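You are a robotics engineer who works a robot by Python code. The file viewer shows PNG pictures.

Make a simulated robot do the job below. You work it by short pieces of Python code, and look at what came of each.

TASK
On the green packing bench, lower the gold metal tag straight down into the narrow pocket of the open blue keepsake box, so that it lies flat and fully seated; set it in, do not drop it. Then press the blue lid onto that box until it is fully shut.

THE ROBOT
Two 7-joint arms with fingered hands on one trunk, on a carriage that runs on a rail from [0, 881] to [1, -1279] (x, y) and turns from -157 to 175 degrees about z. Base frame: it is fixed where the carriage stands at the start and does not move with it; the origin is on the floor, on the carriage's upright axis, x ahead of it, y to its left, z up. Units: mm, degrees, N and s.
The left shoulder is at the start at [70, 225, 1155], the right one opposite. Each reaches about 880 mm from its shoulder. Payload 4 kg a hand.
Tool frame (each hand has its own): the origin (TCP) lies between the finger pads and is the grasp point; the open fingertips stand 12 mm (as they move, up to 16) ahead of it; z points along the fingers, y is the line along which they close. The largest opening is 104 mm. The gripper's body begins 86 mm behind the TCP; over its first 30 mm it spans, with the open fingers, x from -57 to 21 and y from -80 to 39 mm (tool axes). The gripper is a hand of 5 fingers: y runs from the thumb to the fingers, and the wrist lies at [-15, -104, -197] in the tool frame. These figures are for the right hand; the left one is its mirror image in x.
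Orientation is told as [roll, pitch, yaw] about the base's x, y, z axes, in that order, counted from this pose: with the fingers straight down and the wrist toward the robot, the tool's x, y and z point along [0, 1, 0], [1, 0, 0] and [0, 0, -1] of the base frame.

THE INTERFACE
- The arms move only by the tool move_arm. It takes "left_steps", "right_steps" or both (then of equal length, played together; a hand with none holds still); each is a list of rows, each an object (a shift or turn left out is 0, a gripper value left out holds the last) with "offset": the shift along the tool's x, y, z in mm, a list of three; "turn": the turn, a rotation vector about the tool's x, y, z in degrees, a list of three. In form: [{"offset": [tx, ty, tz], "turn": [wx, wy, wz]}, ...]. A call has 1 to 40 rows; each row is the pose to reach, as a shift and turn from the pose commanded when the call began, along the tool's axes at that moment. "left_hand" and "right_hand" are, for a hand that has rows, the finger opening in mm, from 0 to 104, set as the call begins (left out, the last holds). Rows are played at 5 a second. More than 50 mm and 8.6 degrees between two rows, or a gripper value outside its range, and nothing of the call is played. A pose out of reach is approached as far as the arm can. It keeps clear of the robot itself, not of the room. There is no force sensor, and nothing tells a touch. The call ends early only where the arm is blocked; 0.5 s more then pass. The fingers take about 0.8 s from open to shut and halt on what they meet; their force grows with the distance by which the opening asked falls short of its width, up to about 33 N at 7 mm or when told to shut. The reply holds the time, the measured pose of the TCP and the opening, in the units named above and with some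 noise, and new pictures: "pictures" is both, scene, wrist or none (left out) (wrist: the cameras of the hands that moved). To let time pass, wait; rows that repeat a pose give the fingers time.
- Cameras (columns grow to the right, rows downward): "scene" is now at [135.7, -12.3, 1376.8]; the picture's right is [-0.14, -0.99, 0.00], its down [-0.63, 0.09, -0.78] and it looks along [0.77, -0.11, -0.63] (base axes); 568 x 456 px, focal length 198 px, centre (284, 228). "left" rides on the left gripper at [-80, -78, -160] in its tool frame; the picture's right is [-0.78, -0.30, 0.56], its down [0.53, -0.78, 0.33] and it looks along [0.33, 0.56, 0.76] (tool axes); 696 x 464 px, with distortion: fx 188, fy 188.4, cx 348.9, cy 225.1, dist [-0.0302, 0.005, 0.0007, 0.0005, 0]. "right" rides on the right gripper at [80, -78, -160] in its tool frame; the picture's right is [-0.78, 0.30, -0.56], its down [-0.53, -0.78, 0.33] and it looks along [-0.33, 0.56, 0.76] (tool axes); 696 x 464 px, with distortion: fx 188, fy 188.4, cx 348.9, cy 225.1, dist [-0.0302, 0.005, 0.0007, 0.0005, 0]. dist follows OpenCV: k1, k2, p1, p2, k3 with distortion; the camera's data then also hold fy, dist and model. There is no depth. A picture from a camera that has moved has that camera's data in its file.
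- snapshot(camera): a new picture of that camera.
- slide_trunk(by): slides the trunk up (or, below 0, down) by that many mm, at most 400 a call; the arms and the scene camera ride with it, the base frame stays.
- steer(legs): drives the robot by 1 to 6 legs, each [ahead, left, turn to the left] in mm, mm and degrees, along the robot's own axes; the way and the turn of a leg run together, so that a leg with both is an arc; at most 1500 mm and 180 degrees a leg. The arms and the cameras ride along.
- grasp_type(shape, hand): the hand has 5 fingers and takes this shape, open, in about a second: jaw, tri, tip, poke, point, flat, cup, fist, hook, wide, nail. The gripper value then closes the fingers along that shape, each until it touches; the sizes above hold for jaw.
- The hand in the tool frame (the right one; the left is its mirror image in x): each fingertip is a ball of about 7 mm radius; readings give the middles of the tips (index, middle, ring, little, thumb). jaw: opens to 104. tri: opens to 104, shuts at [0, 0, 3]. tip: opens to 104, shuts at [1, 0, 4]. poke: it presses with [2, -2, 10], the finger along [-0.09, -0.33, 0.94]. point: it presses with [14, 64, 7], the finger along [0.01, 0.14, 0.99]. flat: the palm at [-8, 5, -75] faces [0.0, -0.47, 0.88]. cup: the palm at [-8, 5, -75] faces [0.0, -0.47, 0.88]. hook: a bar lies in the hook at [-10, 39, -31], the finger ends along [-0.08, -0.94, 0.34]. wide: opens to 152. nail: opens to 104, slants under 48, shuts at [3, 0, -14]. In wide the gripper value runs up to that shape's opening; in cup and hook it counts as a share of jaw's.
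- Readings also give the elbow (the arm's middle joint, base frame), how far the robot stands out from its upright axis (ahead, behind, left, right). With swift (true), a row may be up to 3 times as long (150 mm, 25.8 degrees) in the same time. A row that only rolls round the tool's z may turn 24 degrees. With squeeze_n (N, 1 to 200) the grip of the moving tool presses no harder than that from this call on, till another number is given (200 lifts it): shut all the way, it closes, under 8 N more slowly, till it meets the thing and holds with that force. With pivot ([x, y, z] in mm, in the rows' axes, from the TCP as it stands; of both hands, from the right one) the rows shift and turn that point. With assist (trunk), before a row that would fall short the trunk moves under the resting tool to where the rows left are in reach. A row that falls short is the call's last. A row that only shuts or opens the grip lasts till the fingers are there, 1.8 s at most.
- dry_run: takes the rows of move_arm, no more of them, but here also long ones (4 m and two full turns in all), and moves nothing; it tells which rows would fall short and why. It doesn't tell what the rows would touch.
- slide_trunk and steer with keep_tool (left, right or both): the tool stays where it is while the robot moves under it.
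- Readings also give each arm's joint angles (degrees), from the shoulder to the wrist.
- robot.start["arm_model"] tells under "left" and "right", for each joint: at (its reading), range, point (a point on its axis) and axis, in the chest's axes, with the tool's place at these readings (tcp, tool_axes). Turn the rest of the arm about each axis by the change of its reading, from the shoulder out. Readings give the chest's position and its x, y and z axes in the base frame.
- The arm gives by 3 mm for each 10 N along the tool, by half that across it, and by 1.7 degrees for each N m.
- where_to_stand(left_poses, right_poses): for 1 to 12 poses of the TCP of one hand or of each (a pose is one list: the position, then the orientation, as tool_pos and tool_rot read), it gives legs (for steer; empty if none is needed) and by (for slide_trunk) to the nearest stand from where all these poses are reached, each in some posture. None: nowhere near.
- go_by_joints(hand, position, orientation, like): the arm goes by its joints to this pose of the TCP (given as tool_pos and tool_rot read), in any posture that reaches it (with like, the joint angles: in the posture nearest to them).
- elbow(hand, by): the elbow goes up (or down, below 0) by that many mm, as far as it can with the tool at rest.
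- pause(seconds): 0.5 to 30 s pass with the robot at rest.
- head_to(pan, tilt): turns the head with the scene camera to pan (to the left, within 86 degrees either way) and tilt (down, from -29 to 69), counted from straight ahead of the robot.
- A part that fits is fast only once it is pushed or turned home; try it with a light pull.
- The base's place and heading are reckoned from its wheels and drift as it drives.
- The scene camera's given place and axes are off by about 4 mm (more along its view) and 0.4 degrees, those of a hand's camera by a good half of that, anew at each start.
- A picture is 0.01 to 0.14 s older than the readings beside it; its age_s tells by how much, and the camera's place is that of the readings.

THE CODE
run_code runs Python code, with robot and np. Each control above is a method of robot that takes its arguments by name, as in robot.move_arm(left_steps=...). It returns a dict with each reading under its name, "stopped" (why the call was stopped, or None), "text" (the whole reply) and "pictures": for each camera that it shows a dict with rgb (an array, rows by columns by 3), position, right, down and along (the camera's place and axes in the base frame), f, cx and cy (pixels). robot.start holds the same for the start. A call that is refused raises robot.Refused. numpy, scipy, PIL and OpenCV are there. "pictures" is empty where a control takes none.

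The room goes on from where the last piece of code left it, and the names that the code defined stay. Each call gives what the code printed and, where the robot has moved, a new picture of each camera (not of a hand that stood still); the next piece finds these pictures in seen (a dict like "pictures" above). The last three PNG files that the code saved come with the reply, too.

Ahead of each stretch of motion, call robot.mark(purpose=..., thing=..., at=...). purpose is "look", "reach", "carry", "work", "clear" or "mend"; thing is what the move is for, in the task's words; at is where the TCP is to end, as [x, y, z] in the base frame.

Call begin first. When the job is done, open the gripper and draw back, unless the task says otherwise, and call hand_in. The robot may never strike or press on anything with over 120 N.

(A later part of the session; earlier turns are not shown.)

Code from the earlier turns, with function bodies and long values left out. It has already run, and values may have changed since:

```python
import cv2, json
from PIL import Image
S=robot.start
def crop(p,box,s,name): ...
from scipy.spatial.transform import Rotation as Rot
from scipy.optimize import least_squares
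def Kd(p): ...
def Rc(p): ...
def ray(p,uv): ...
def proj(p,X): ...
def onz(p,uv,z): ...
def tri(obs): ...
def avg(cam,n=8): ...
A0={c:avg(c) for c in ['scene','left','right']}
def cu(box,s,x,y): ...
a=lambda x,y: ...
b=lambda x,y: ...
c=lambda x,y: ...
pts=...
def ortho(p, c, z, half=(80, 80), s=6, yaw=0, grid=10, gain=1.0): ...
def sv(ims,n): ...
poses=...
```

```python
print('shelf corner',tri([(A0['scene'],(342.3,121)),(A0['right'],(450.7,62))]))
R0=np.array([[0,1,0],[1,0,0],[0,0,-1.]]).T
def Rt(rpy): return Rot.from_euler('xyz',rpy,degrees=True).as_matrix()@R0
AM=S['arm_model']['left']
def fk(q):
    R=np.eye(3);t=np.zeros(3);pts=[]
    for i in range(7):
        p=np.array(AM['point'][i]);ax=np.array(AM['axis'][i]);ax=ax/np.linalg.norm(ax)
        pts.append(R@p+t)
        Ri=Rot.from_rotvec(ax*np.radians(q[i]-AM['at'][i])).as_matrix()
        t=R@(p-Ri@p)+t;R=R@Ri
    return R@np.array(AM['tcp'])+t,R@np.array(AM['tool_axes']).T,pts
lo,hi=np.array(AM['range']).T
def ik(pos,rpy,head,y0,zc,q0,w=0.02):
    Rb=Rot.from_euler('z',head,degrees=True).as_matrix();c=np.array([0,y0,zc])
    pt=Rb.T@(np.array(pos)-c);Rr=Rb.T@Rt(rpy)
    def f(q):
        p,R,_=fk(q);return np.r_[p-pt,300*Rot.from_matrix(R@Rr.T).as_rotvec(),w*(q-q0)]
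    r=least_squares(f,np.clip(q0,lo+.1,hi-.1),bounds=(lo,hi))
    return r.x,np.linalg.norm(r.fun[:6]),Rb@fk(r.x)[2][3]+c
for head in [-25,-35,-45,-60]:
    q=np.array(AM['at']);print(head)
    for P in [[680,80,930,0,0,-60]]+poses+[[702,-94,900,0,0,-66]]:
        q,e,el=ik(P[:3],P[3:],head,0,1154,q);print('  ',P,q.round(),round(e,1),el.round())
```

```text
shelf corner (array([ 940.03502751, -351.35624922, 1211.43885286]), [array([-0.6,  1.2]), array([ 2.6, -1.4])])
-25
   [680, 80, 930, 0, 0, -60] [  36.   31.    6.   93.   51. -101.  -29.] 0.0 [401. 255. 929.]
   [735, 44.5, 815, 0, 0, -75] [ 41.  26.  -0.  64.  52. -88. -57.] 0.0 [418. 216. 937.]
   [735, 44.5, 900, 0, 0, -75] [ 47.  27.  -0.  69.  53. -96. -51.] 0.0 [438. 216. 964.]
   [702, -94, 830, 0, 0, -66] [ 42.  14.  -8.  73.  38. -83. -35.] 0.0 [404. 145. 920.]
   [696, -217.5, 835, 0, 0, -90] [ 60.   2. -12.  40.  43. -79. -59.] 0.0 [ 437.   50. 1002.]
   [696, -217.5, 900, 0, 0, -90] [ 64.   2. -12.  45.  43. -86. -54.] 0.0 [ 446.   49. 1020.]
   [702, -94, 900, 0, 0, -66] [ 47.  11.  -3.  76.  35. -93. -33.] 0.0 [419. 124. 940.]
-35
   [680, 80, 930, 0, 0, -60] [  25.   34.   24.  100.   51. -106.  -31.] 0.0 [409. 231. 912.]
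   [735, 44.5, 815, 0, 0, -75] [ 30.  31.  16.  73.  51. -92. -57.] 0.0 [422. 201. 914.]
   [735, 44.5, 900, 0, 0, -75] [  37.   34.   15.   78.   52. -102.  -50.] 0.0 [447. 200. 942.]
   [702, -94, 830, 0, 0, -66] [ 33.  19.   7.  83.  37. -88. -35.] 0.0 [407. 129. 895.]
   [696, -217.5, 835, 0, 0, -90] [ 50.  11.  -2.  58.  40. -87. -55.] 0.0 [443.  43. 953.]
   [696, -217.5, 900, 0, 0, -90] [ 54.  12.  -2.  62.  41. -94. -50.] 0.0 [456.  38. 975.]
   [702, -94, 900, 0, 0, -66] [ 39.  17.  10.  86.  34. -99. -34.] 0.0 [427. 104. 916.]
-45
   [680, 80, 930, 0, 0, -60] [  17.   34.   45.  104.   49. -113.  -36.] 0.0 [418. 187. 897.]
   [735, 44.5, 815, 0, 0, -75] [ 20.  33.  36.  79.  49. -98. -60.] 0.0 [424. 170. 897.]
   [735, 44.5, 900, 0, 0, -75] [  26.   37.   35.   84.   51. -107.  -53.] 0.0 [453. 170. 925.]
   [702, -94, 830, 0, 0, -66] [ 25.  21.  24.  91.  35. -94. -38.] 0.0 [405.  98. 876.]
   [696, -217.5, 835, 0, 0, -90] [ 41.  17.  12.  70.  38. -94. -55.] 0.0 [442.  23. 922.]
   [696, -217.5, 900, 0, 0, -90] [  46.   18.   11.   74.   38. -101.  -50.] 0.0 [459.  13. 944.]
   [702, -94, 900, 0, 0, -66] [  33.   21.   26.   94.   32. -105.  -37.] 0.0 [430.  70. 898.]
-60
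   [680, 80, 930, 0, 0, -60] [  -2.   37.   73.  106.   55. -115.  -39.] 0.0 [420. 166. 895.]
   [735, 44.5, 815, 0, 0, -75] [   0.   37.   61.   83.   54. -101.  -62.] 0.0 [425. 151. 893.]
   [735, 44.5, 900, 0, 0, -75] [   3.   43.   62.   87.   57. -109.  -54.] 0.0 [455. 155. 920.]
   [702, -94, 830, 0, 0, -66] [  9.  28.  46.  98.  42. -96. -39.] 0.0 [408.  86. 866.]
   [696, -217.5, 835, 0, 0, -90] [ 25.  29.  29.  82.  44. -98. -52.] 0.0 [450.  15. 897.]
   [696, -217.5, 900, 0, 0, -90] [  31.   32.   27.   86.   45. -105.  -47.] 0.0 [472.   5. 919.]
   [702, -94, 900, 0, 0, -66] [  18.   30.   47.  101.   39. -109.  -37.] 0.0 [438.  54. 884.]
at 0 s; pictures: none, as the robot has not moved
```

```python
from scipy.spatial.transform import Slerp
cmd={'p':np.array(S['left_tool_pos'],float),'R':Rt(S['left_tool_rot'])}
def rows_for(ps,Rs):
    return [{'offset':(cmd['R'].T@(p-cmd['p'])).round(3).tolist(),'turn':Rot.from_matrix(cmd['R'].T@R).as_rotvec(degrees=True).round(4).tolist()} for p,R in zip(ps,Rs)]
def path(p1,rpy,n,via=None,ease=True):
    p1=np.array(p1,float);R1=Rt(rpy) if np.shape(rpy)==(3,) else rpy
    t=np.arange(1,n+1)/n; s=(0.5*t+0.5*(0.5-0.5*np.cos(np.pi*t))) if ease else t
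    ctrl=[cmd['p']]+[np.array(v,float) for v in (via or [])]+[p1]
    def bez(c,u):
        c=list(c)
        while len(c)>1: c=[(1-u)*a+u*b for a,b in zip(c[:-1],c[1:])]
        return c[0]
    sl=Slerp([0,1],Rot.from_matrix([cmd['R'],R1]))
    return [bez(ctrl,u) for u in s],[sl(min(u,1)).as_matrix() for u in s]
def show(r):
    print('stopped',r['stopped'],'t',r['time_s'])
    for k in ['left_tool_pos','left_tool_rot','left_width','left_fingertips','left_joint angles','left_elbow','robot x, y, heading','chest position']: print(' ',k,r.get(k))
def play(ps,Rs,**kw):
    r=robot.move_arm(left_steps=rows_for(ps,Rs),**kw)
    cmd['p']=np.array(ps[-1]);cmd['R']=Rs[-1];show(r);return r
ps,Rs=path([708,55,900],[0,0,-75],12)
d=robot.dry_run(left_steps=rows_for(ps,Rs));print(d['text'])
```

```text
every row is in reach
left fingertips at the last pose, as now bent (base frame): [[717.0, -3.0, 897.0], [733.0, 1.0, 896.0], [750.0, 4.0, 900.0], [764.0, 11.0, 919.0], [692.0, 112.0, 898.0]]
at 0 s; pictures: scene
```

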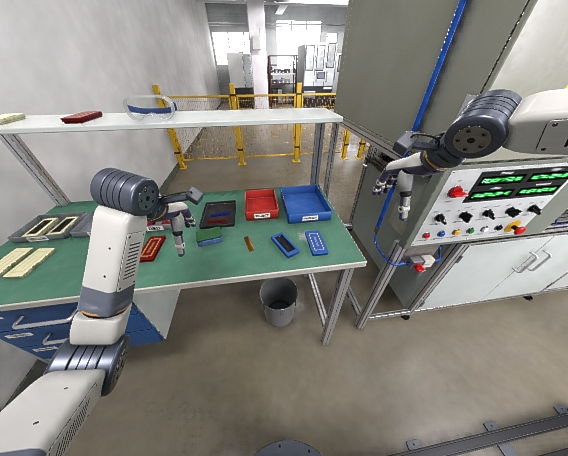

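```python
robot.mark(purpose='reach',thing='gold metal tag',at=[708,55,900])
r=robot.grasp_type(shape='nail',hand='left');show(r)
r=play(ps,Rs,left_hand=30)
V0=avg('left',4)
r=robot.steer(legs=[[0,0,-33]],keep_tool='left');show(r);print(r['text'])
V1=avg('left');
```

```text
stopped None t 0.9
  left_tool_pos [593.4, 197.3, 1002.9]
  left_tool_rot [0.0, 0.0, 0.0]
  left_width 103.2
  left_fingertips [[0.5, 58.4, 3.1], [9.1, -4.0, -41.9], [25.0, -8.8, -49.7], [36.5, -9.5, -55.6], [0.0, -58.4, 1.9]]
  left_joint angles [47.4, 17.3, -16.6, 107.9, 20.9, -111.9, 22.2]
  left_elbow [323.2, 323.0, 948.8]
  robot x, y, heading [1.5, -0.7, 0.3]
  chest position [0.3, -0.1, 1154.3]
stopped None t 3.9
  left_tool_pos [706.8, 55.4, 899.3]
  left_tool_rot [-0.1, -0.2, -75.1]
  left_width 29.8
  left_fingertips [[-2.8, 22.0, -14.3], [9.0, -4.0, -47.4], [24.6, -6.3, -54.9], [35.9, -8.7, -61.0], [-2.3, -22.9, -14.8]]
  left_joint angles [66.7, 3.3, -27.0, 42.0, 58.2, -84.2, -57.0]
  left_elbow [387.7, 235.4, 1035.3]
  robot x, y, heading [1.5, -0.7, 0.3]
  chest position [0.6, -0.8, 1153.9]
stopped None t 9.0
  left_tool_pos [706.8, 56.6, 901.0]
  left_tool_rot [0.0, -0.1, -74.7]
  left_width 29.8
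  left_fingertips [[-2.8, 22.0, -14.3], [9.0, -4.0, -47.4], [24.6, -6.3, -54.9], [35.9, -8.7, -61.0], [-2.3, -22.9, -14.8]]
  left_joint angles [30.8, 46.1, 1.0, 84.2, 69.8, -90.2, -40.8]
  left_elbow [428.9, 283.6, 961.1]
  robot x, y, heading [2.2, 1.6, -32.9]
  chest position [-0.3, 0.2, 1154.7]
time_s: 9.0
left_tool_pos: [706.8, 56.6, 901.0]
left_tool_rot: [0.0, -0.1, -74.7]
left_width: 29.8
left_shape: nail
left_fingertips: [[-2.8, 22.0, -14.3], [9.0, -4.0, -47.4], [24.6, -6.3, -54.9], [35.9, -8.7, -61.0], [-2.3, -22.9, -14.8]]
left_joint angles: [30.8, 46.1, 1.0, 84.2, 69.8, -90.2, -40.8]
left_elbow: [428.9, 283.6, 961.1]
right_tool_pos: [267.4, -564.4, 1101.1]
right_tool_rot: [0.0, 0.0, -32.8]
right_width: 103.6
right_shape: jaw
right_fingertips: [[5.7, 57.8, 2.9], [-11.0, 59.2, 3.3], [-28.0, 59.2, -0.3], [-43.5, 56.9, -19.0], [-0.4, -58.8, 1.3]]
right_joint angles: [-15.7, 127.5, 20.4, 112.0, 99.8, -47.6, 42.0]
right_elbow: [-140.9, -491.6, 1354.6]
trunk travel left (down, up): [-650.0, 290.0]
robot x, y, heading: [2.2, 1.6, -32.9]
stands out: [918.0, 703.0, 994.0, 1328.0]
chest position: [-0.3, 0.2, 1154.7]
chest axes: [[0.8407, -0.5415, 0.0001], [0.5415, 0.8407, 0.0], [-0.0001, 0.0, 1.0]]
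head pan, tilt: [-8.2, 39.2]
at 9 s; pictures: scene, right, left
```

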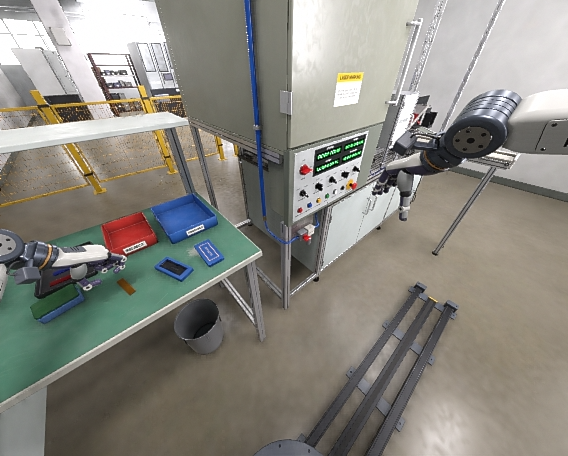

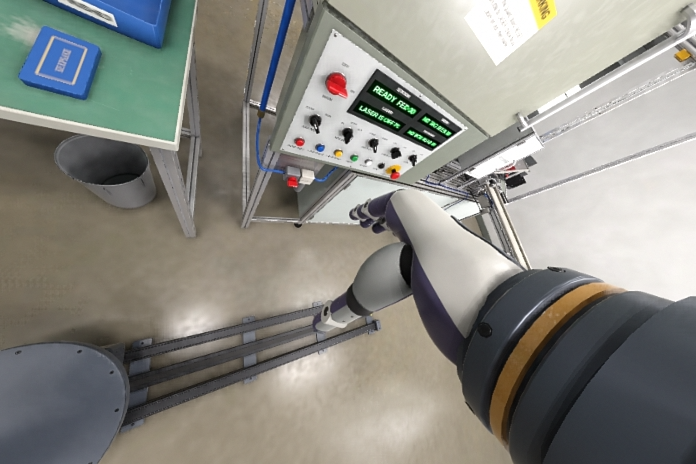

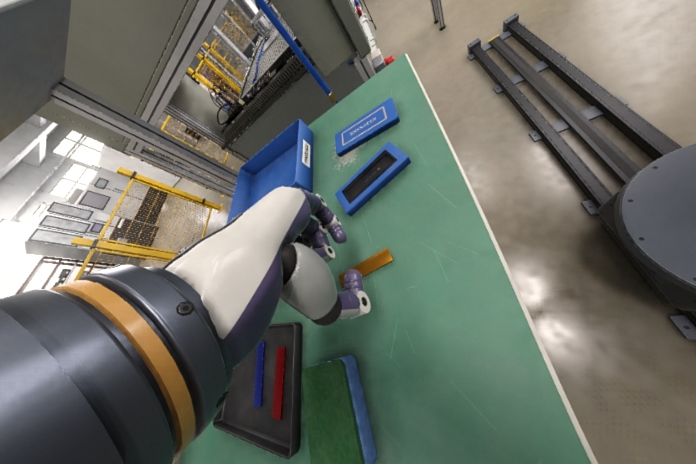

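```python
crop(V1,(290,190,410,330),8,'a.png')
sv([ortho(k,(735.3,44.5),827.8,(60,30),7,15) for k in [V0,V1]],'b.png')
sv([ortho(k,(701.8,-94.2),842.7,(75,45),6,24.2,gain=1.6) for k in [V0,V1]]+[ortho(V1,(696,-217.5),840.7,(75,45),6,0)],'c.png')
for V in (V0,V1):print(V['position'],V['along'])
```

```text
[ 610.5  108.9 1059.6] [ 0.4655 -0.4528 -0.7604]
[ 609.8  111.5 1059.3] [ 0.4704 -0.449  -0.7597]
at 9 s; pictures: a.png, b.png, c.png
```

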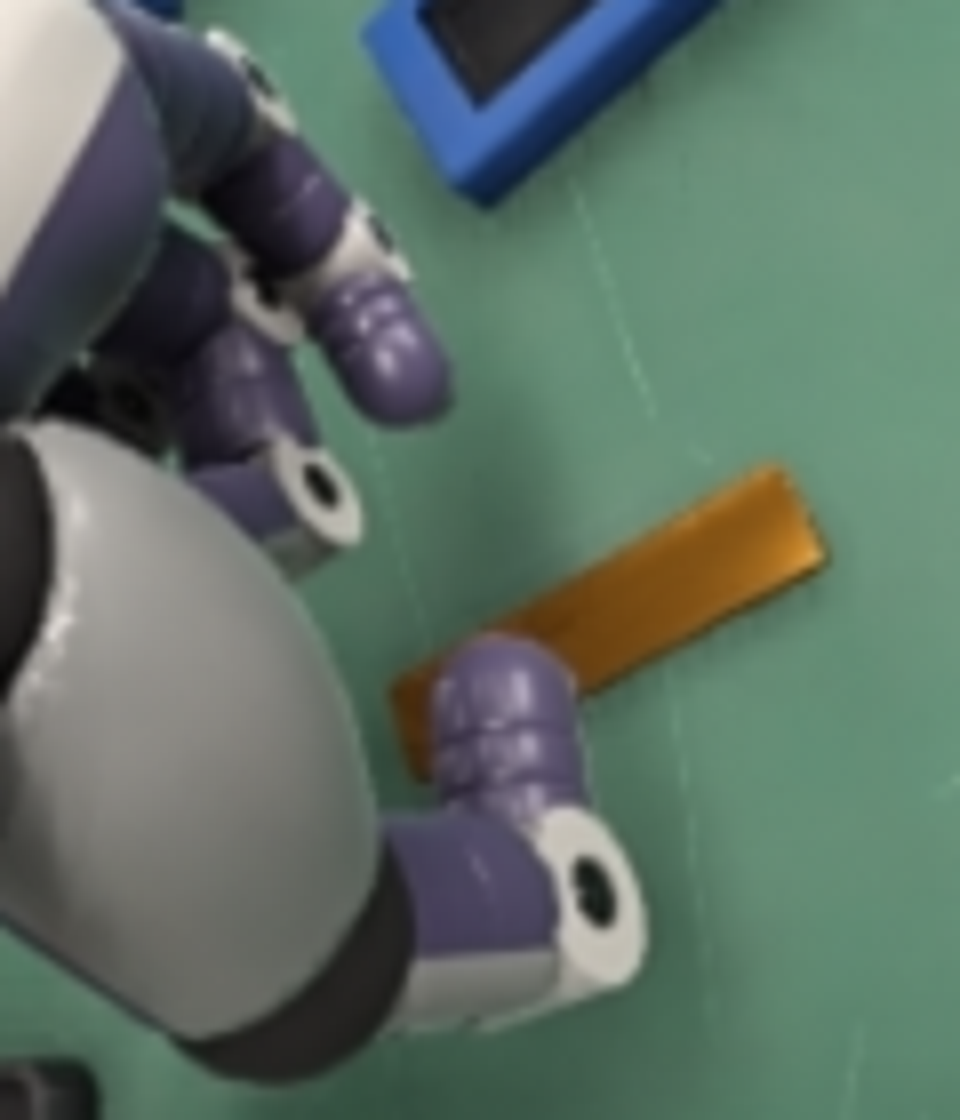

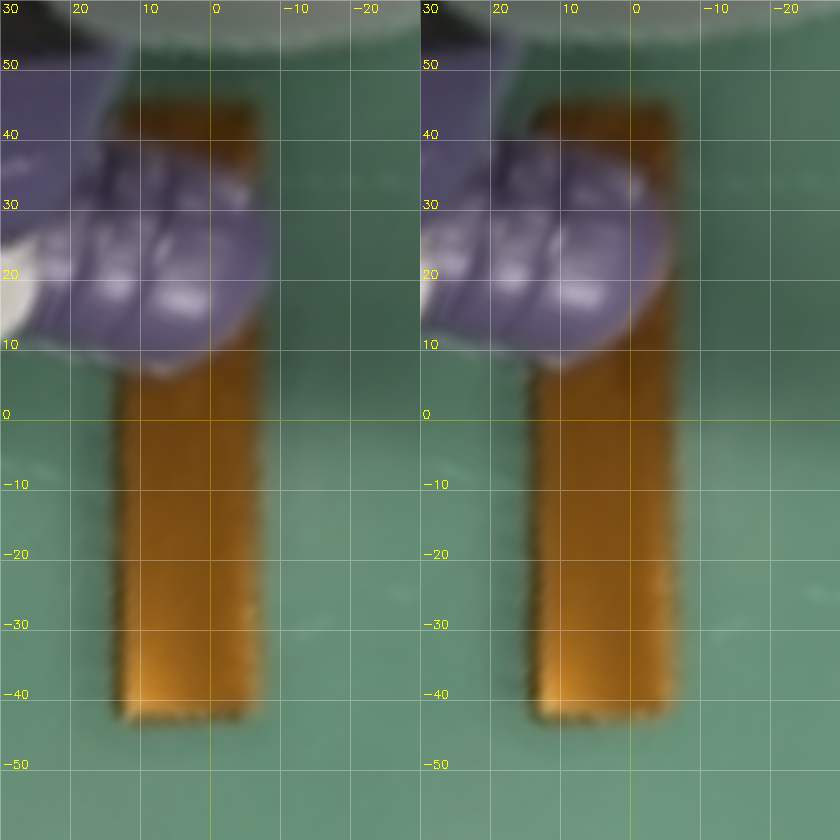

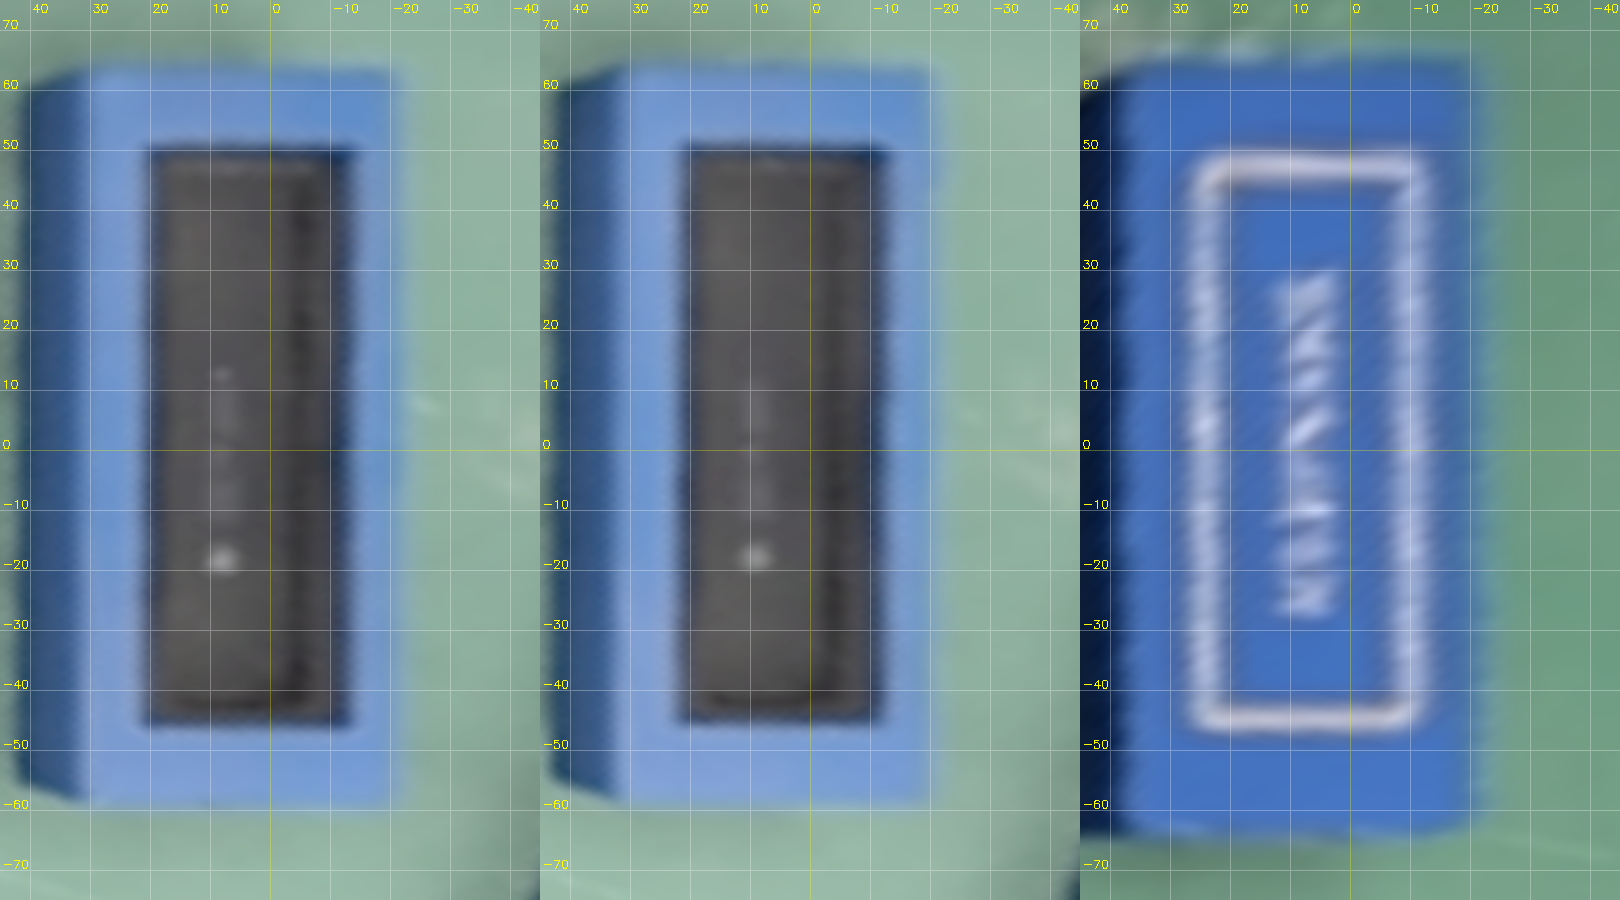

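```python
def sync(r):
    cmd['p']=np.array(r['left_tool_pos'],float);cmd['R']=Rt(r['left_tool_rot'])
def read(n=6):
    rs=[robot.snapshot(camera='left') for _ in range(n)]
    return np.mean([x['left_tool_pos'] for x in rs],0),np.mean([x['left_tool_rot'] for x in rs],0),rs[-1]
print(read()[:2])
sync(r)
robot.mark(purpose='reach',thing='gold metal tag',at=[739.7,47.6,838])
ps,Rs=path([739.7,47.6,838],[0,0,-75],6,via=[[735,49,880]])
r=play(ps,Rs)
V2=avg('left');print(V2['position'],V2['along'])
crop(V2,(290,190,410,330),8,'a.png')
sv([ortho(k,(737,47.4),825,(60,30),7,15) for k in [V1,V2]],'b.png')
sv([ortho(k,(701.8,-94.2),840,(75,45),6,24.2,gain=1.6) for k in [V1,V2]]+[ortho(V2,(696,-217.5),838,(75,45),6,0)],'c.png')
```

```text
Traceback (most recent call last):
  File "code9", line 7, in <module>
    print(read()[:2])
          ~~~~^^
  File "code9", line 6, in read
    return np.mean([x['left_tool_pos'] for x in rs],0),np.mean([x['left_tool_rot'] for x in rs],0),rs[-1]
                    ~^^^^^^^^^^^^^^^^^
KeyError: 'left_tool_pos'
at 9 s; pictures: none, as the robot has not moved
```

```python
sync(r)
robot.mark(purpose='reach',thing='gold metal tag',at=[739.7,47.6,838])
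ps,Rs=path([739.7,47.6,838],[0,0,-75],6,via=[[735,49,880]])
r=play(ps,Rs)
V2=avg('left');print(V2['position'],V2['along'])
crop(V2,(290,190,410,330),8,'a.png')
sv([ortho(k,(737,47.4),825,(60,30),7,15) for k in [V1,V2]],'b.png')
sv([ortho(k,(701.8,-94.2),840,(75,45),6,24.2,gain=1.6) for k in [V1,V2]]+[ortho(V2,(696,-217.5),838,(75,45),6,0)],'c.png')
```

```text
stopped None t 10.7
  left_tool_pos [740.4, 47.3, 837.3]
  left_tool_rot [0.0, -0.1, -74.7]
  left_width 29.8
  left_fingertips [[-2.8, 22.0, -14.3], [9.0, -4.0, -47.4], [24.6, -6.3, -54.9], [35.9, -8.7, -61.0], [-2.3, -22.9, -14.8]]
  left_joint angles [33.4, 42.1, -3.0, 71.4, 66.8, -83.4, -49.8]
  left_elbow [431.3, 257.0, 956.3]
  robot x, y, heading [2.2, 1.6, -32.9]
  chest position [-0.2, 0.2, 1154.7]
[643.  101.5 995.3] [ 0.4705 -0.4484 -0.76  ]
at 11 s; pictures: scene, left, a.png, b.png, c.png
```

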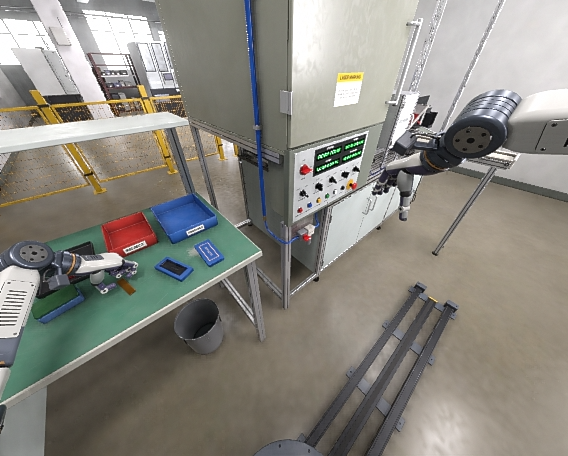

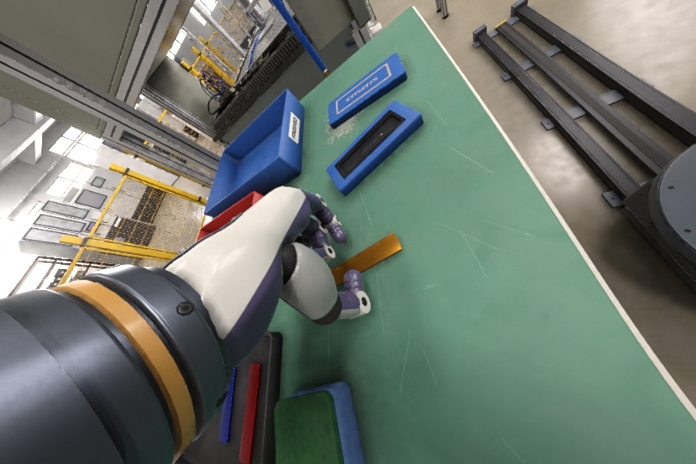

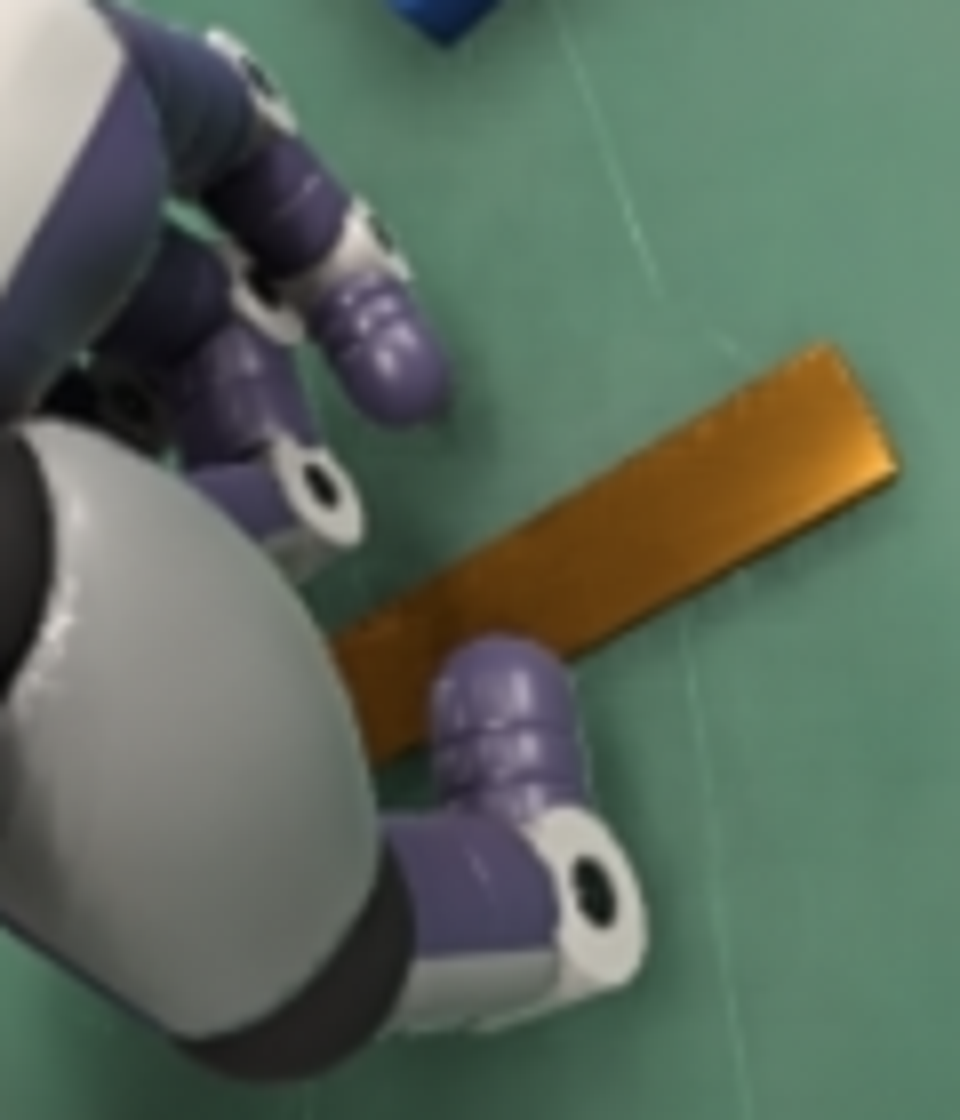

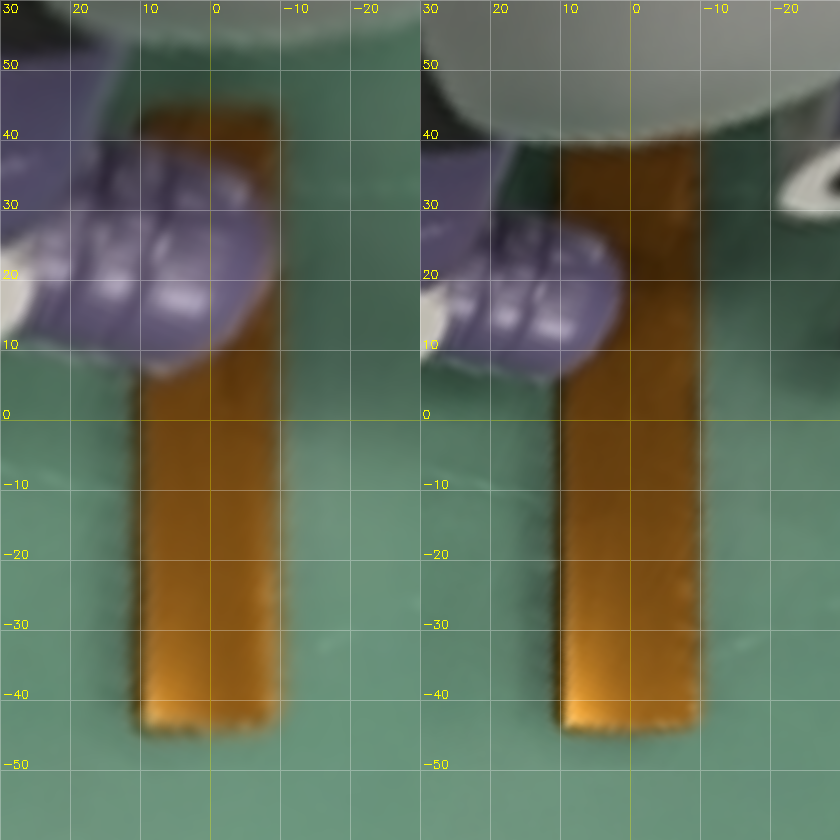

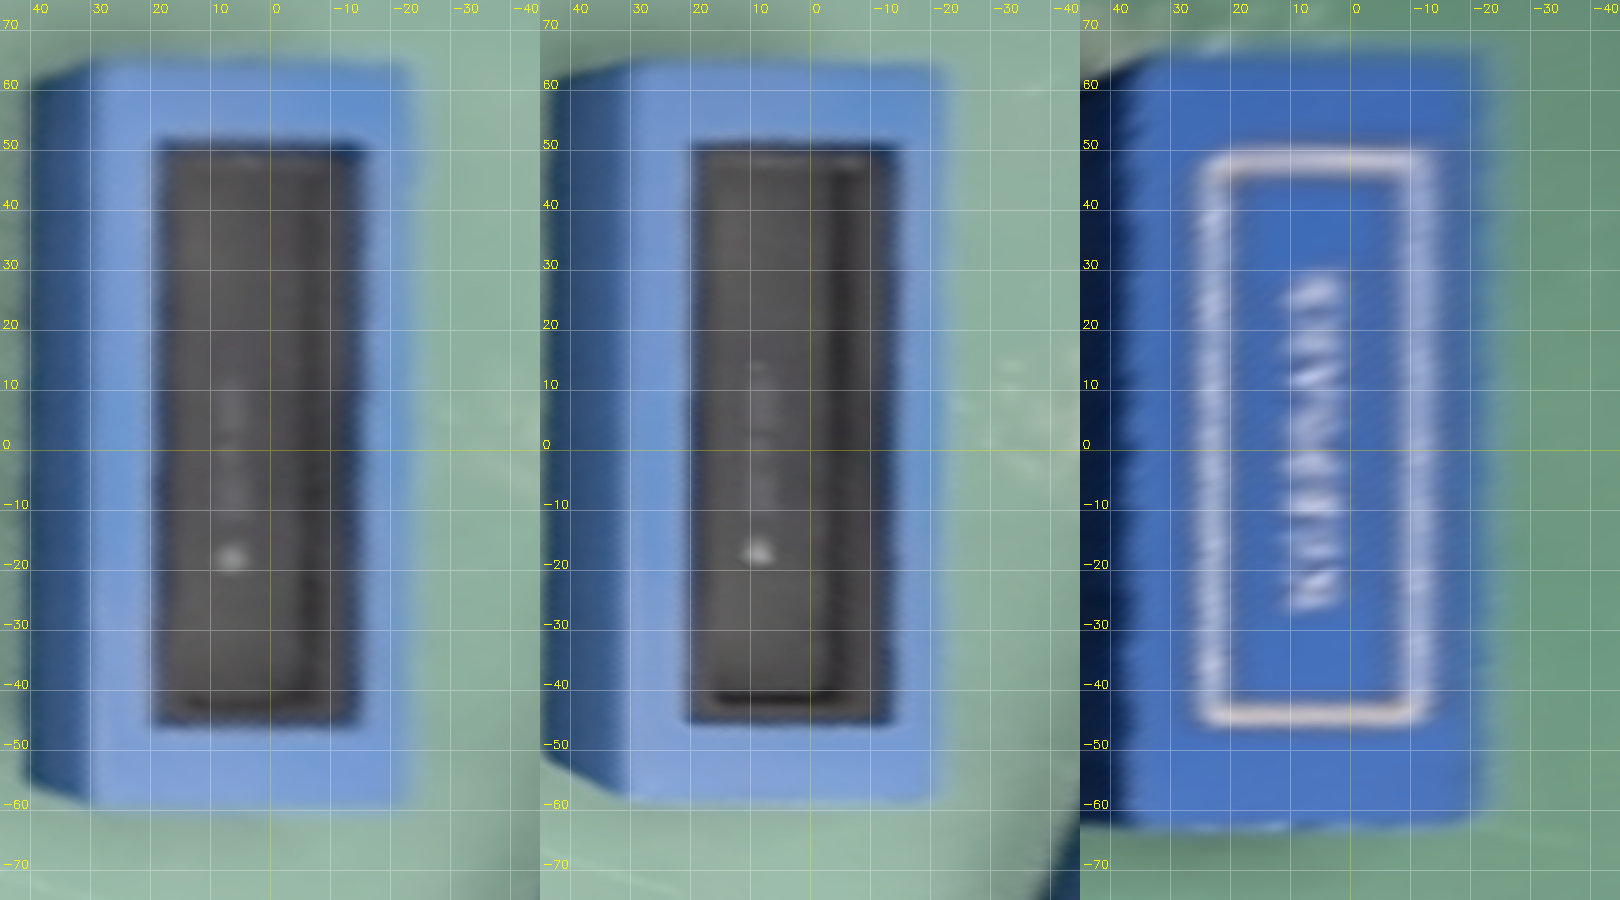

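```python
from scipy.ndimage import map_coordinates, gaussian_filter1d
S1=avg('scene');R1=avg('right')
def lin(p): return p['rgb'].astype(float)
def lum(p): return lin(p)@np.array([.299,.587,.114])
def rect_pts(o,side,ts,off=0):
    cx,cy,z,yaw,L,W=o[:6];t=np.radians(yaw);u=np.array([np.cos(t),np.sin(t),0]);v=np.array([-np.sin(t),np.cos(t),0]);c=np.array([cx,cy,z])
    n,d,h,e={0:(u,v,L/2,W/2),1:(v,u,W/2,L/2),2:(-u,v,L/2,W/2),3:(-v,u,W/2,L/2)}[side]
    return c+n*(h+off)+np.outer(np.array(ts)*e,d),n,d
def find(p,o,side,ts,mode,img=None,rng=2.5,avgw=1.5):
    img=lum(p) if img is None else img
    X,n,d=rect_pts(o,side,ts);out=[]
    for x in X:
        a=proj(p,x)[0];tn=proj(p,x+d)[0]-a;tn/=np.linalg.norm(tn);nn=np.array([-tn[1],tn[0]])
        if nn@(proj(p,x+n)[0]-a)<0: nn=-nn
        s=np.arange(-rng-1,rng+1.01,.05)
        P=a[None,None]+s[:,None,None]*nn+np.linspace(-avgw,avgw,7)[None,:,None]*tn
        if P.min()<1 or P[...,0].max()>img.shape[1]-2 or P[...,1].max()>img.shape[0]-2: continue
        pr=map_coordinates(img,[P[...,1],P[...,0]],order=3).mean(1)
        g={'up':gaussian_filter1d(pr,8,order=1),'down':-gaussian_filter1d(pr,8,order=1),'ridge':gaussian_filter1d(pr,8),'valley':-gaussian_filter1d(pr,5)}[mode]
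        g=g[20:-20];i=np.argmax(g)
        if i in(0,len(g)-1): continue
        out.append(a+s[20+i]*nn)
    return np.array(out).reshape(-1,2)
views={'L0':(A0['left'],'left',0),'R0':(A0['right'],'right',0),'S0':(A0['scene'],'scene',0),'V0':(V0,'left',0),'V1':(V1,'left',1),'V2':(V2,'left',1),'S1':(S1,'scene',1),'R1':(R1,'right',1)}
def fit_rect(p,o,mode,img=None,sides={0:np.linspace(-.6,.6,4),1:np.linspace(-.85,.85,12),2:np.linspace(-.6,.6,4),3:np.linspace(-.85,.85,12)},it=4,rng0=4):
    o=np.array(o,float)
    for k in range(it):
        E={s:find(p,o,s,ts,mode,img,rng=rng0 if k==0 else 2) for s,ts in sides.items()}
        def f(x):
            oo=o.copy();oo[[0,1,3,4,5]]+=x;r=[]
            for s,e in E.items():
                X,n,d=rect_pts(oo,s,[0])
                r+=[(onz(p,uv,oo[2])-X[0])@n for uv in e]
            return np.r_[r,x*np.array([.01,.01,.01,.05,.05])]
        q=least_squares(f,np.zeros(5),loss='soft_l1',f_scale=.3);o[[0,1,3,4,5]]+=q.x
    return o,E,np.std(q.fun)
obs={}
ins={'L0':(701.8+1.4,-94.2-.3,842.7),'R0':(701,-94.2,842.7),'S0':(696,-94,842.7),'V0':(702.5,-89.6,842.7),'V1':(702,-89,842.7),'V2':(703,-90,840),'S1':(697,-93,842.7)}
for k,c0 in ins.items():
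    p=views[k][0];o,E,sd=fit_rect(p,[*c0,24.2,97,34],'up',rng0=2);obs[k,'ins']=E;print(k,'ins',o.round(2),round(sd,2))
lids={'L0':(697.5,-217.8,840.7),'R0':(695,-217,840.7),'S0':(691,-218,840.7),'V0':(697.5,-211,840.7),'V1':(697.5,-210,840.7),'V2':(698.5,-211.5,838),'R1':(696,-217,840.7)}
for k,c0 in lids.items():
    p=views[k][0];o,E,sd=fit_rect(p,[*c0,0,92.5,34.3],'ridge',rng0=2);obs[k,'lid']=E;print(k,'lid',o.round(2),round(sd,2))
tags={'L0':(737,44.8,827.8),'R0':(734,44.5,827.8),'V0':(735.6,47.7,827.8),'V1':(735.6,48.2,827.8),'V2':(737,47.6,825)}
for k,c0 in tags.items():
    p=views[k][0];im=lin(p)[...,1]
    sides={0:np.linspace(-.6,.6,4),1:np.linspace(-.85,.85,12),2:np.linspace(-.6,.6,4),3:np.linspace(-.85,.85,12)}
    if k[0]=='V': sides={1:np.linspace(-.7,0,8),2:np.linspace(-.6,.3,4),3:np.linspace(-.7,0,8),0:np.linspace(-.6,.3,3)}
    if k=='V2': del sides[0]
    o,E,sd=fit_rect(p,[*c0,15,88.5,20.5],'up',im,sides,rng0=2);obs[k,'tag']=E;print(k,'tag',o.round(2),round(sd,2))
```

```text
L0 ins [703.44 -94.72 842.7   23.56  98.39  35.6 ] 0.16
R0 ins [700.51 -94.13 842.7   23.71  97.48  35.19] 0.19
S0 ins [693.9  -94.48 842.7   24.04  95.42  34.98] 1.16
V0 ins [702.39 -89.99 842.7   23.79  97.35  35.01] 0.11
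V1 ins [702.24 -88.98 842.7   23.77  97.08  34.91] 0.11
V2 ins [703.08 -90.5  840.    23.49  97.66  35.21] 0.1
S1 ins [695.36 -86.59 842.7   23.67  99.16  35.31] 0.31
L0 lid [ 6.9799e+02 -2.1781e+02  8.4070e+02  2.0000e-02  9.4330e+01  3.4600e+01] 0.06
R0 lid [ 6.9501e+02 -2.1725e+02  8.4070e+02  1.1000e-01  9.2570e+01  3.4160e+01] 0.08
S0 lid [ 6.9040e+02 -2.1913e+02  8.4070e+02  2.7000e-01  9.4820e+01  3.4920e+01] 0.41
V0 lid [ 6.9724e+02 -2.1203e+02  8.4070e+02 -2.0000e-02  9.2500e+01  3.4370e+01] 0.1
V1 lid [ 6.9719e+02 -2.1050e+02  8.4070e+02 -5.0000e-02  9.2170e+01  3.4160e+01] 0.11
V2 lid [ 6.9796e+02 -2.1176e+02  8.3800e+02 -1.9000e-01  9.2530e+01  3.4220e+01] 0.1
R1 lid [ 692.51 -217.02  840.7     1.19   93.8    34.3 ] 0.18
L0 tag [736.82  44.93 827.8   15.34  89.82  20.14] 0.76
R0 tag [733.73  44.19 827.8   15.14  89.66  21.02] 0.14
V0 tag [735.3   48.11 827.8   14.88  89.29  21.17] 0.69
V1 tag [735.46  48.95 827.8   15.57  88.24  21.28] 0.47
V2 tag [735.78  47.52 825.    15.16  88.52  21.31] 0.16
at 11 s; pictures: none, as the robot has not moved
```

```python
def adj(p,m,dv=None,base=None):
    R=Rc(p);q=dict(p)
    pos=p['position']+R.T@m[:3];Rn=Rot.from_rotvec(np.radians(m[3:])).as_matrix()@R
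    if dv is not None:
        pos=pos+dv[:3];Rn=Rot.from_rotvec(np.radians(dv[3:])).as_matrix()@Rn
    if base is not None:
        B=Rot.from_euler('z',base[2],degrees=True).as_matrix();pos=B@pos+[base[0],base[1],0];Rn=Rn@B.T
    q['position']=pos;q['right'],q['down'],q['along']=Rn;return q
def undist(p,e):
    K,d=Kd(p);x=cv2.undistortPointsIter(np.array(e,float).reshape(-1,1,2),K,d,None,None,(3,100,1e-9))[:,0];return np.c_[x,np.ones(len(x))]
OBJ={'ins':[702.5,-91,840,23.7,97.5,35],'lid':[697,-212,838,0,92.5,34.2],'tag':[736,47.5,825,15.1,89,21]}
def BA(obs,OBJ,sv_pos=.4,sv_rot=.05,extra=None,verbose=True):
    vk=[k for k in views if any(o[0]==k for o in obs)];ok=list(OBJ);ck=['left','right','scene']
    U={k:{s:undist(views[k[0]][0],e) for s,e in E.items() if len(e)} for k,E in obs.items()}
    def un(x):
        M={c:x[6*i:6*i+6] for i,c in enumerate(ck)};b=x[18:21]
        D={k:x[21+6*i:27+6*i] for i,k in enumerate(vk)};n=21+6*len(vk)
        O={k:np.array(OBJ[k])+x[n+6*i:n+6*i+6] for i,k in enumerate(ok)};return M,b,D,O
    def f(x):
        M,b,D,O=un(x);r=[]
        C={k:adj(views[k][0],M[views[k][1]],D[k],b if views[k][2]==0 else None) for k in vk}
        for (k,on),E in U.items():
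            c=C[k];R=np.array([c['right'],c['down'],c['along']]);sg=(.35 if views[k][1]=='scene' else .2)*(2 if on=='tag' else 1)
            for s,u in E.items():
                X,n,d=rect_pts(O[on],s,[0]);l=np.cross(R@(X[0]-c['position']),R@d);l/=np.hypot(l[0],l[1])
                r.append(u@l*190/sg/np.sqrt(len(u)/2))
        r+=[M['left']/np.array([1.6,1.6,2.5,.16,.16,.16]),M['right']/np.array([1.6,1.6,2.5,.16,.16,.16]),M['scene']/np.array([3,3,5,.3,.3,.3]),b/np.array([2,2,.3])]
        r+=[D[k]/np.array([sv_pos]*3+[sv_rot]*3) for k in vk];r+=[(O[k]-OBJ[k])/30 for k in ok]
        if extra: r.append(extra(M,O,C))
        return np.concatenate(r)
    q=least_squares(f,np.zeros(21+6*len(vk)+6*len(ok)),loss='soft_l1',f_scale=1.5)
    sd=np.sqrt(np.diag(np.linalg.inv(q.jac.T@q.jac)));M,b,D,O=un(q.x)
    if verbose:
        np.set_printoptions(suppress=True,linewidth=150)
        print('cost',q.cost,'base',b.round(2));
        for i,c in enumerate(ck):print(c,M[c].round(2),sd[6*i:6*i+6].round(2))
        for k in vk:print(k,D[k].round(2))
        n=21+6*len(vk)
        for i,k in enumerate(ok):print(k,O[k].round(2),sd[n+6*i:n+6*i+6].round(2))
    return M,b,D,O
M,bb,D,O=BA(obs,OBJ)
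# where the fingertips project
def tip_overlay(p,r,box,s,name):
    T=np.array(r['left_tool_pos'])+np.array(r['left_fingertips'])@Rt(r['left_tool_rot']).T
    im=np.array(Image.fromarray(p['rgb']).crop(box).resize(((box[2]-box[0])*s,(box[3]-box[1])*s),Image.BICUBIC))
    for t in T[[0,4]]:
        uv=proj(p,t)[0];rad=7*188/np.linalg.norm(t-p['position'])
        cv2.circle(im,tuple(((uv-box[:2]+.5)*s).round().astype(int).tolist()),int(rad*s),(255,255,0),1)
    return im
sv([tip_overlay(V2,r,(320,210,380,310),10,''),tip_overlay(adj(V2,M['left']),r,(320,210,380,310),10,'')],'a.png')
```

```text
cost 38.59950219388446 base [-0.07 -0.11  0.02]
left [-0.54  0.61  2.65  0.1   0.05 -0.09] [1.06 0.98 1.51 0.12 0.08 0.11]
right [ 2.96  0.39 -0.37  0.08 -0.16 -0.01] [2.   1.25 1.72 0.13 0.16 0.11]
scene [-0.5  -0.01 12.02 -0.13 -0.04 -0.25] [2.44 2.45 2.75 0.19 0.18 0.15]
L0 [ 0.07  0.12 -0.36  0.03  0.01 -0.  ]
R0 [-0.06 -0.15  0.06  0.   -0.01  0.  ]
S0 [-0.02  0.1  -0.02  0.    0.02 -0.01]
V0 [ 0.   -0.08 -0.25  0.02 -0.02 -0.03]
V1 [-0.18 -0.19  0.12 -0.02 -0.01 -0.  ]
V2 [ 0.11  0.34  0.52 -0.02  0.01  0.02]
S1 [-0.01 -0.11 -0.01 -0.01 -0.02  0.  ]
R1 [ 0.08  0.    0.01  0.   -0.   -0.01]
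ins [706.7  -94.74 835.16  23.61  99.66  35.91] [0.96 0.99 2.07 0.22 0.46 0.23]
lid [ 701.8  -220.47  832.02    0.09   95.31   35.06] [1.09 1.37 2.14 0.24 0.43 0.24]
tag [740.77  46.52 819.65  15.28  91.51  21.51] [1.1  0.82 2.24 0.49 0.63 0.29]
at 11 s; pictures: a.png
```

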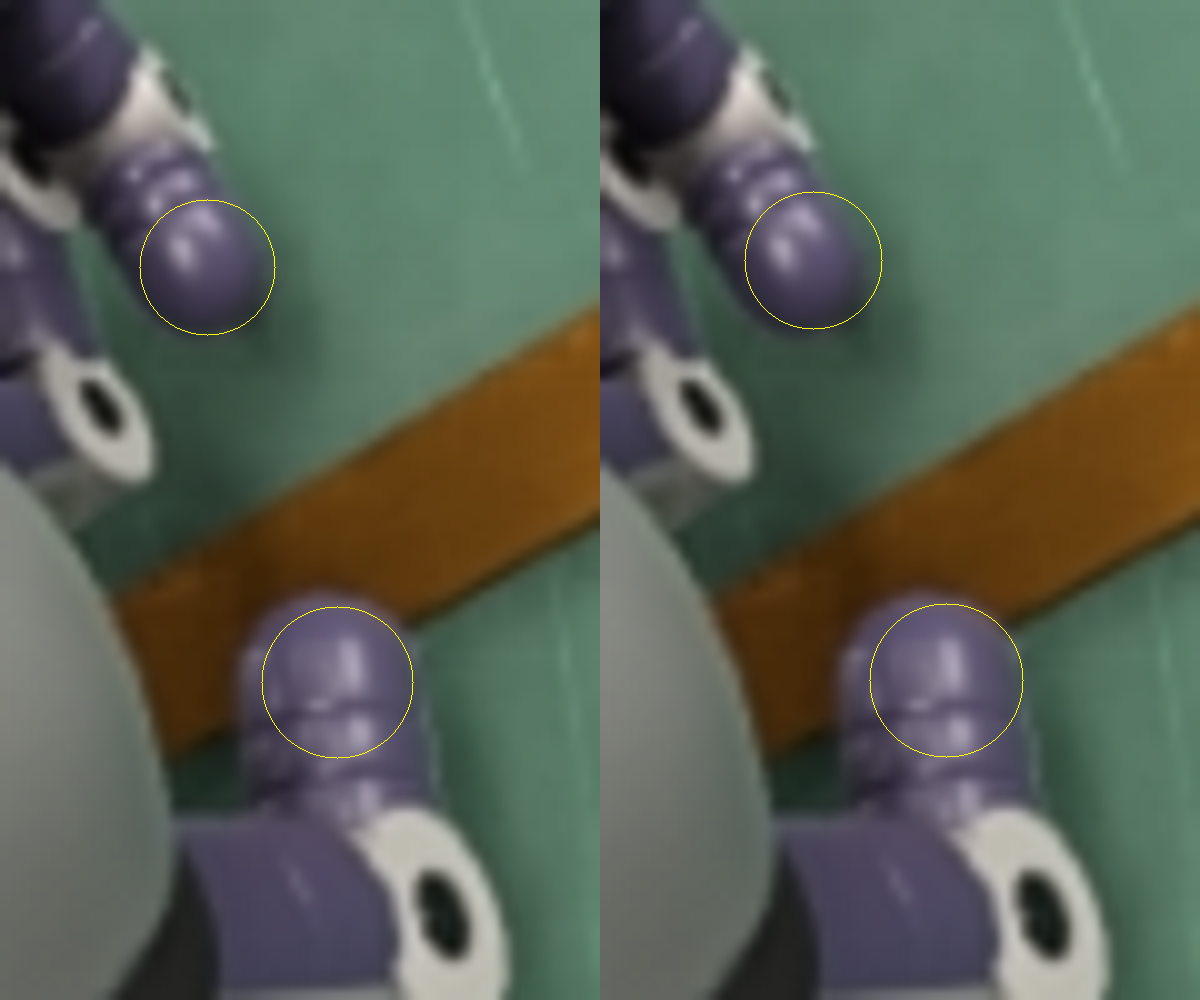

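```python
logs=[('L0',A0['left'],[593.5,197.4,1002.8],[0,0,0],[47.4,17.3,-16.6,107.9,20.9,-111.9,22.2],0,[.3,-.1,1154.3]),
('V0',V0,[706.8,55.4,899.3],[-.1,-.2,-75.1],[66.7,3.3,-27.0,42.0,58.2,-84.2,-57.0],0,[.6,-.8,1153.9]),
('V1',V1,[706.8,56.6,901.0],[0,-.1,-74.7],[30.8,46.1,1.0,84.2,69.8,-90.2,-40.8],-32.79,[-.3,.2,1154.7]),
('V2',V2,[740.4,47.3,837.3],[0,-.1,-74.7],[33.4,42.1,-3.0,71.4,66.8,-83.4,-49.8],-32.79,[-.2,.2,1154.7])]
for k,p,tp,tr,q,h,c in logs:
    R=Rt(tr);Rb=Rot.from_euler('z',h,degrees=True).as_matrix();pf,Rf,_=fk(q)
    print(k,'cam in tool',(R.T@(p['position']-tp)).round(2),(Rc(p)@R).round(4).tolist(),'\n  fk-tcp',(Rb@pf+c-tp).round(2),'cam in fk tool',((Rb@Rf).T@(p['position']-Rb@pf-c)).round(2))
print(S1['position'],A0['scene']['position'])
print(R1['position'],Rt([0,0,-32.8]).T@(R1['position']-[267.4,-564.4,1101.1]),Rt([-.1,0,0]).T@(A0['right']['position']-[530.6,-330.3,1101.4]))
s=robot.snapshot(camera='left');print(s['text'],s.keys())
```

```text
L0 cam in tool [ -79.7  -77.5 -161. ] [[-0.7765, -0.2972, 0.5556], [0.5353, -0.7763, 0.3328], [0.3324, 0.5559, 0.7619]] 
  fk-tcp [-0.17 -0.02  0.14] cam in fk tool [ -79.54  -77.17 -161.01]
V0 cam in tool [ -79.59  -75.9  -160.43] [[-0.776, -0.2964, 0.5568], [0.5346, -0.7775, 0.3312], [0.3348, 0.5547, 0.7618]] 
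  fk-tcp [ 1.3  -1.47  1.14] cam in fk tool [ -79.77  -78.22 -159.37]
V1 cam in tool [ -79.08  -78.27 -158.44] [[-0.7763, -0.2945, 0.5574], [0.5339, -0.7773, 0.3328], [0.3352, 0.5559, 0.7606]] 
  fk-tcp [ 0.1  -0.14 -1.02] cam in fk tool [ -79.19  -78.24 -159.52]
V2 cam in tool [ -79.65  -77.7  -158.14] [[-0.7756, -0.2956, 0.5577], [0.5346, -0.7773, 0.3316], [0.3355, 0.5553, 0.761]] 
  fk-tcp [-0.32  0.14 -0.28] cam in fk tool [ -79.27  -77.45 -158.48]
[ 107.4  -83.8 1377. ] [ 135.7  -12.3 1376.8]
[ 243.7 -453.7 1260.9] [  80.21223842  -79.88852738 -159.8       ] [  79.92079984  -78.9        -160.03973179]
taken dict_keys(['stopped', 'text', 'taken', 'pictures'])
at 11 s; pictures: none, as the robot has not moved
```

```python
CAMP=np.array([-79.6,-77.7,-159.6])
CAMR=Rot.from_matrix([Rc(p)@Rt(tr) for k,p,tp,tr,q,h,c in logs]).mean().as_matrix()
def fuse(p,tp,tr,q,h,c):
    Rb=Rot.from_euler('z',h,degrees=True).as_matrix();pf,Rf,_=fk(q);pf=Rb@pf+c;Rf=Rb@Rf
    Rk=Rc(p).T@CAMR
    R=Rot.from_matrix([Rf,Rt(tr),Rk]).mean(weights=[1,1,1]).as_matrix()
    t=.45*pf+.25*np.array(tp)+.3*(p['position']-R@CAMP)
    o=dict(p);o['position']=t+R@CAMP;o['right'],o['down'],o['along']=CAMR@R.T;o['tp']=t;o['tR']=R;return o
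def fuse_r(p,r):
    ax=np.array(r['chest axes']);h=np.degrees(np.arctan2(ax[0,1],ax[0,0]))
    o=fuse(p,r['left_tool_pos'],r['left_tool_rot'],r['left_joint angles'],h,np.array(r['chest position']));o['r']=r;return o
for k,p,*a in logs:
    o=fuse(p,*a);views[k]=(o,'left',views[k][2]);print(k,o['tp'].round(2))
tipobs=[(np.array([-2.8,22,-14.3]),np.array([320+19.4-.5,210+26.3-.5])),(np.array([-2.3,-22.9,-14.8]),np.array([320+32.9-.5,210+67.7-.5]))]
def extra(M,O,C):
    v=views['V2'][0];c=adj(v,M['left'])
    return np.concatenate([(proj(c,v['tp']+v['tR']@t)[0]-uv)/.6 for t,uv in tipobs])
M,bb,D,O=BA(obs,OBJ,extra=extra)
```

```text
L0 [ 593.51  197.34 1003.28]
V0 [707.58  54.31 900.07]
V1 [706.96  56.72 900.21]
V2 [740.27  47.37 836.75]
cost 36.69177263462459 base [-0.55  0.11 -0.03]
left [ 1.27  1.04  4.12  0.11 -0.01 -0.03] [0.46 0.6  1.14 0.12 0.08 0.09]
right [ 0.81  0.22  1.4   0.08 -0.12  0.07] [1.36 1.2  1.58 0.13 0.14 0.1 ]
scene [-0.75  0.71 14.48 -0.04  0.01 -0.18] [2.45 2.4  2.65 0.19 0.18 0.15]
L0 [ 0.04  0.25 -0.16  0.02  0.01  0.  ]
R0 [-0.01 -0.08  0.03 -0.   -0.01  0.  ]
S0 [-0.01  0.11 -0.01  0.    0.02 -0.01]
V0 [-0.04 -0.29 -0.07 -0.   -0.01 -0.01]
V1 [-0.02 -0.05  0.1  -0.    0.01  0.  ]
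V2 [ 0.02  0.16  0.18 -0.01  0.    0.01]
S1 [-0.02 -0.1  -0.02 -0.   -0.02  0.  ]
R1 [ 0.04  0.   -0.03  0.01 -0.    0.  ]
ins [705.24 -94.24 833.87  23.66  99.24  35.75] [0.78 0.91 1.4  0.21 0.38 0.21]
lid [ 700.42 -219.48  830.69    0.14   94.89   34.91] [0.88 1.24 1.45 0.23 0.35 0.22]
tag [739.08  46.46 818.49  15.28  91.05  21.42] [0.94 0.66 1.63 0.48 0.58 0.28]
at 11 s; pictures: none, as the robot has not moved
```

```python
def goto(cur,p,rpy,n,via=None,**kw):
    # cur: fused pose now; moves are relative to it
    cmd['p']=cur['tp'].copy();cmd['R']=cur['tR'].copy()
    ps,Rs=path(p,rpy,n,via);return play(ps,Rs,**kw)
def look(name,r,n=8):
    v=fuse_r(avg('left',n),r);views[name]=(v,'left',1);print(name,'fused',v['tp'].round(2),Rot.from_matrix(v['tR']@R0.T).as_euler('xyz',degrees=True).round(2));return v
robot.mark(purpose='reach',thing='gold metal tag',at=[741.4,46.7,816])
r=goto(views['V2'][0],[741.4,46.7,816],[0,0,-74.8],4)
V3=look('V3',r)
crop(V3,(300,200,420,320),8,'a.png')
def C(v): return adj(v,M['left'])
sv([ortho(C(k),O['tag'][:2],O['tag'][2],(60,30),7,15.2) for k in [views['V1'][0],views['V2'][0],V3]],'b.png')
sv([ortho(C(k),O['ins'][:2],O['ins'][2],(75,45),6,23.66,gain=1.6) for k in [views['V1'][0],views['V2'][0],V3]],'c.png')
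```

```text
stopped None t 12.0
  left_tool_pos [741.2, 47.4, 818.0]
  left_tool_rot [0.0, -0.1, -75.2]
  left_width 29.8
  left_fingertips [[-2.8, 22.0, -14.3], [9.0, -4.0, -47.4], [24.6, -6.3, -54.9], [35.9, -8.7, -61.0], [-2.3, -22.9, -14.8]]
  left_joint angles [32.7, 41.2, -3.3, 69.1, 66.7, -81.6, -52.4]
  left_elbow [434.6, 256.8, 947.9]
  robot x, y, heading [2.2, 1.6, -32.9]
  chest position [-0.2, 0.2, 1154.7]
V3 fused [741.31  47.23 816.84] [  0.    -0.14 -75.22]
at 12 s; pictures: scene, left, a.png, b.png, c.png
```

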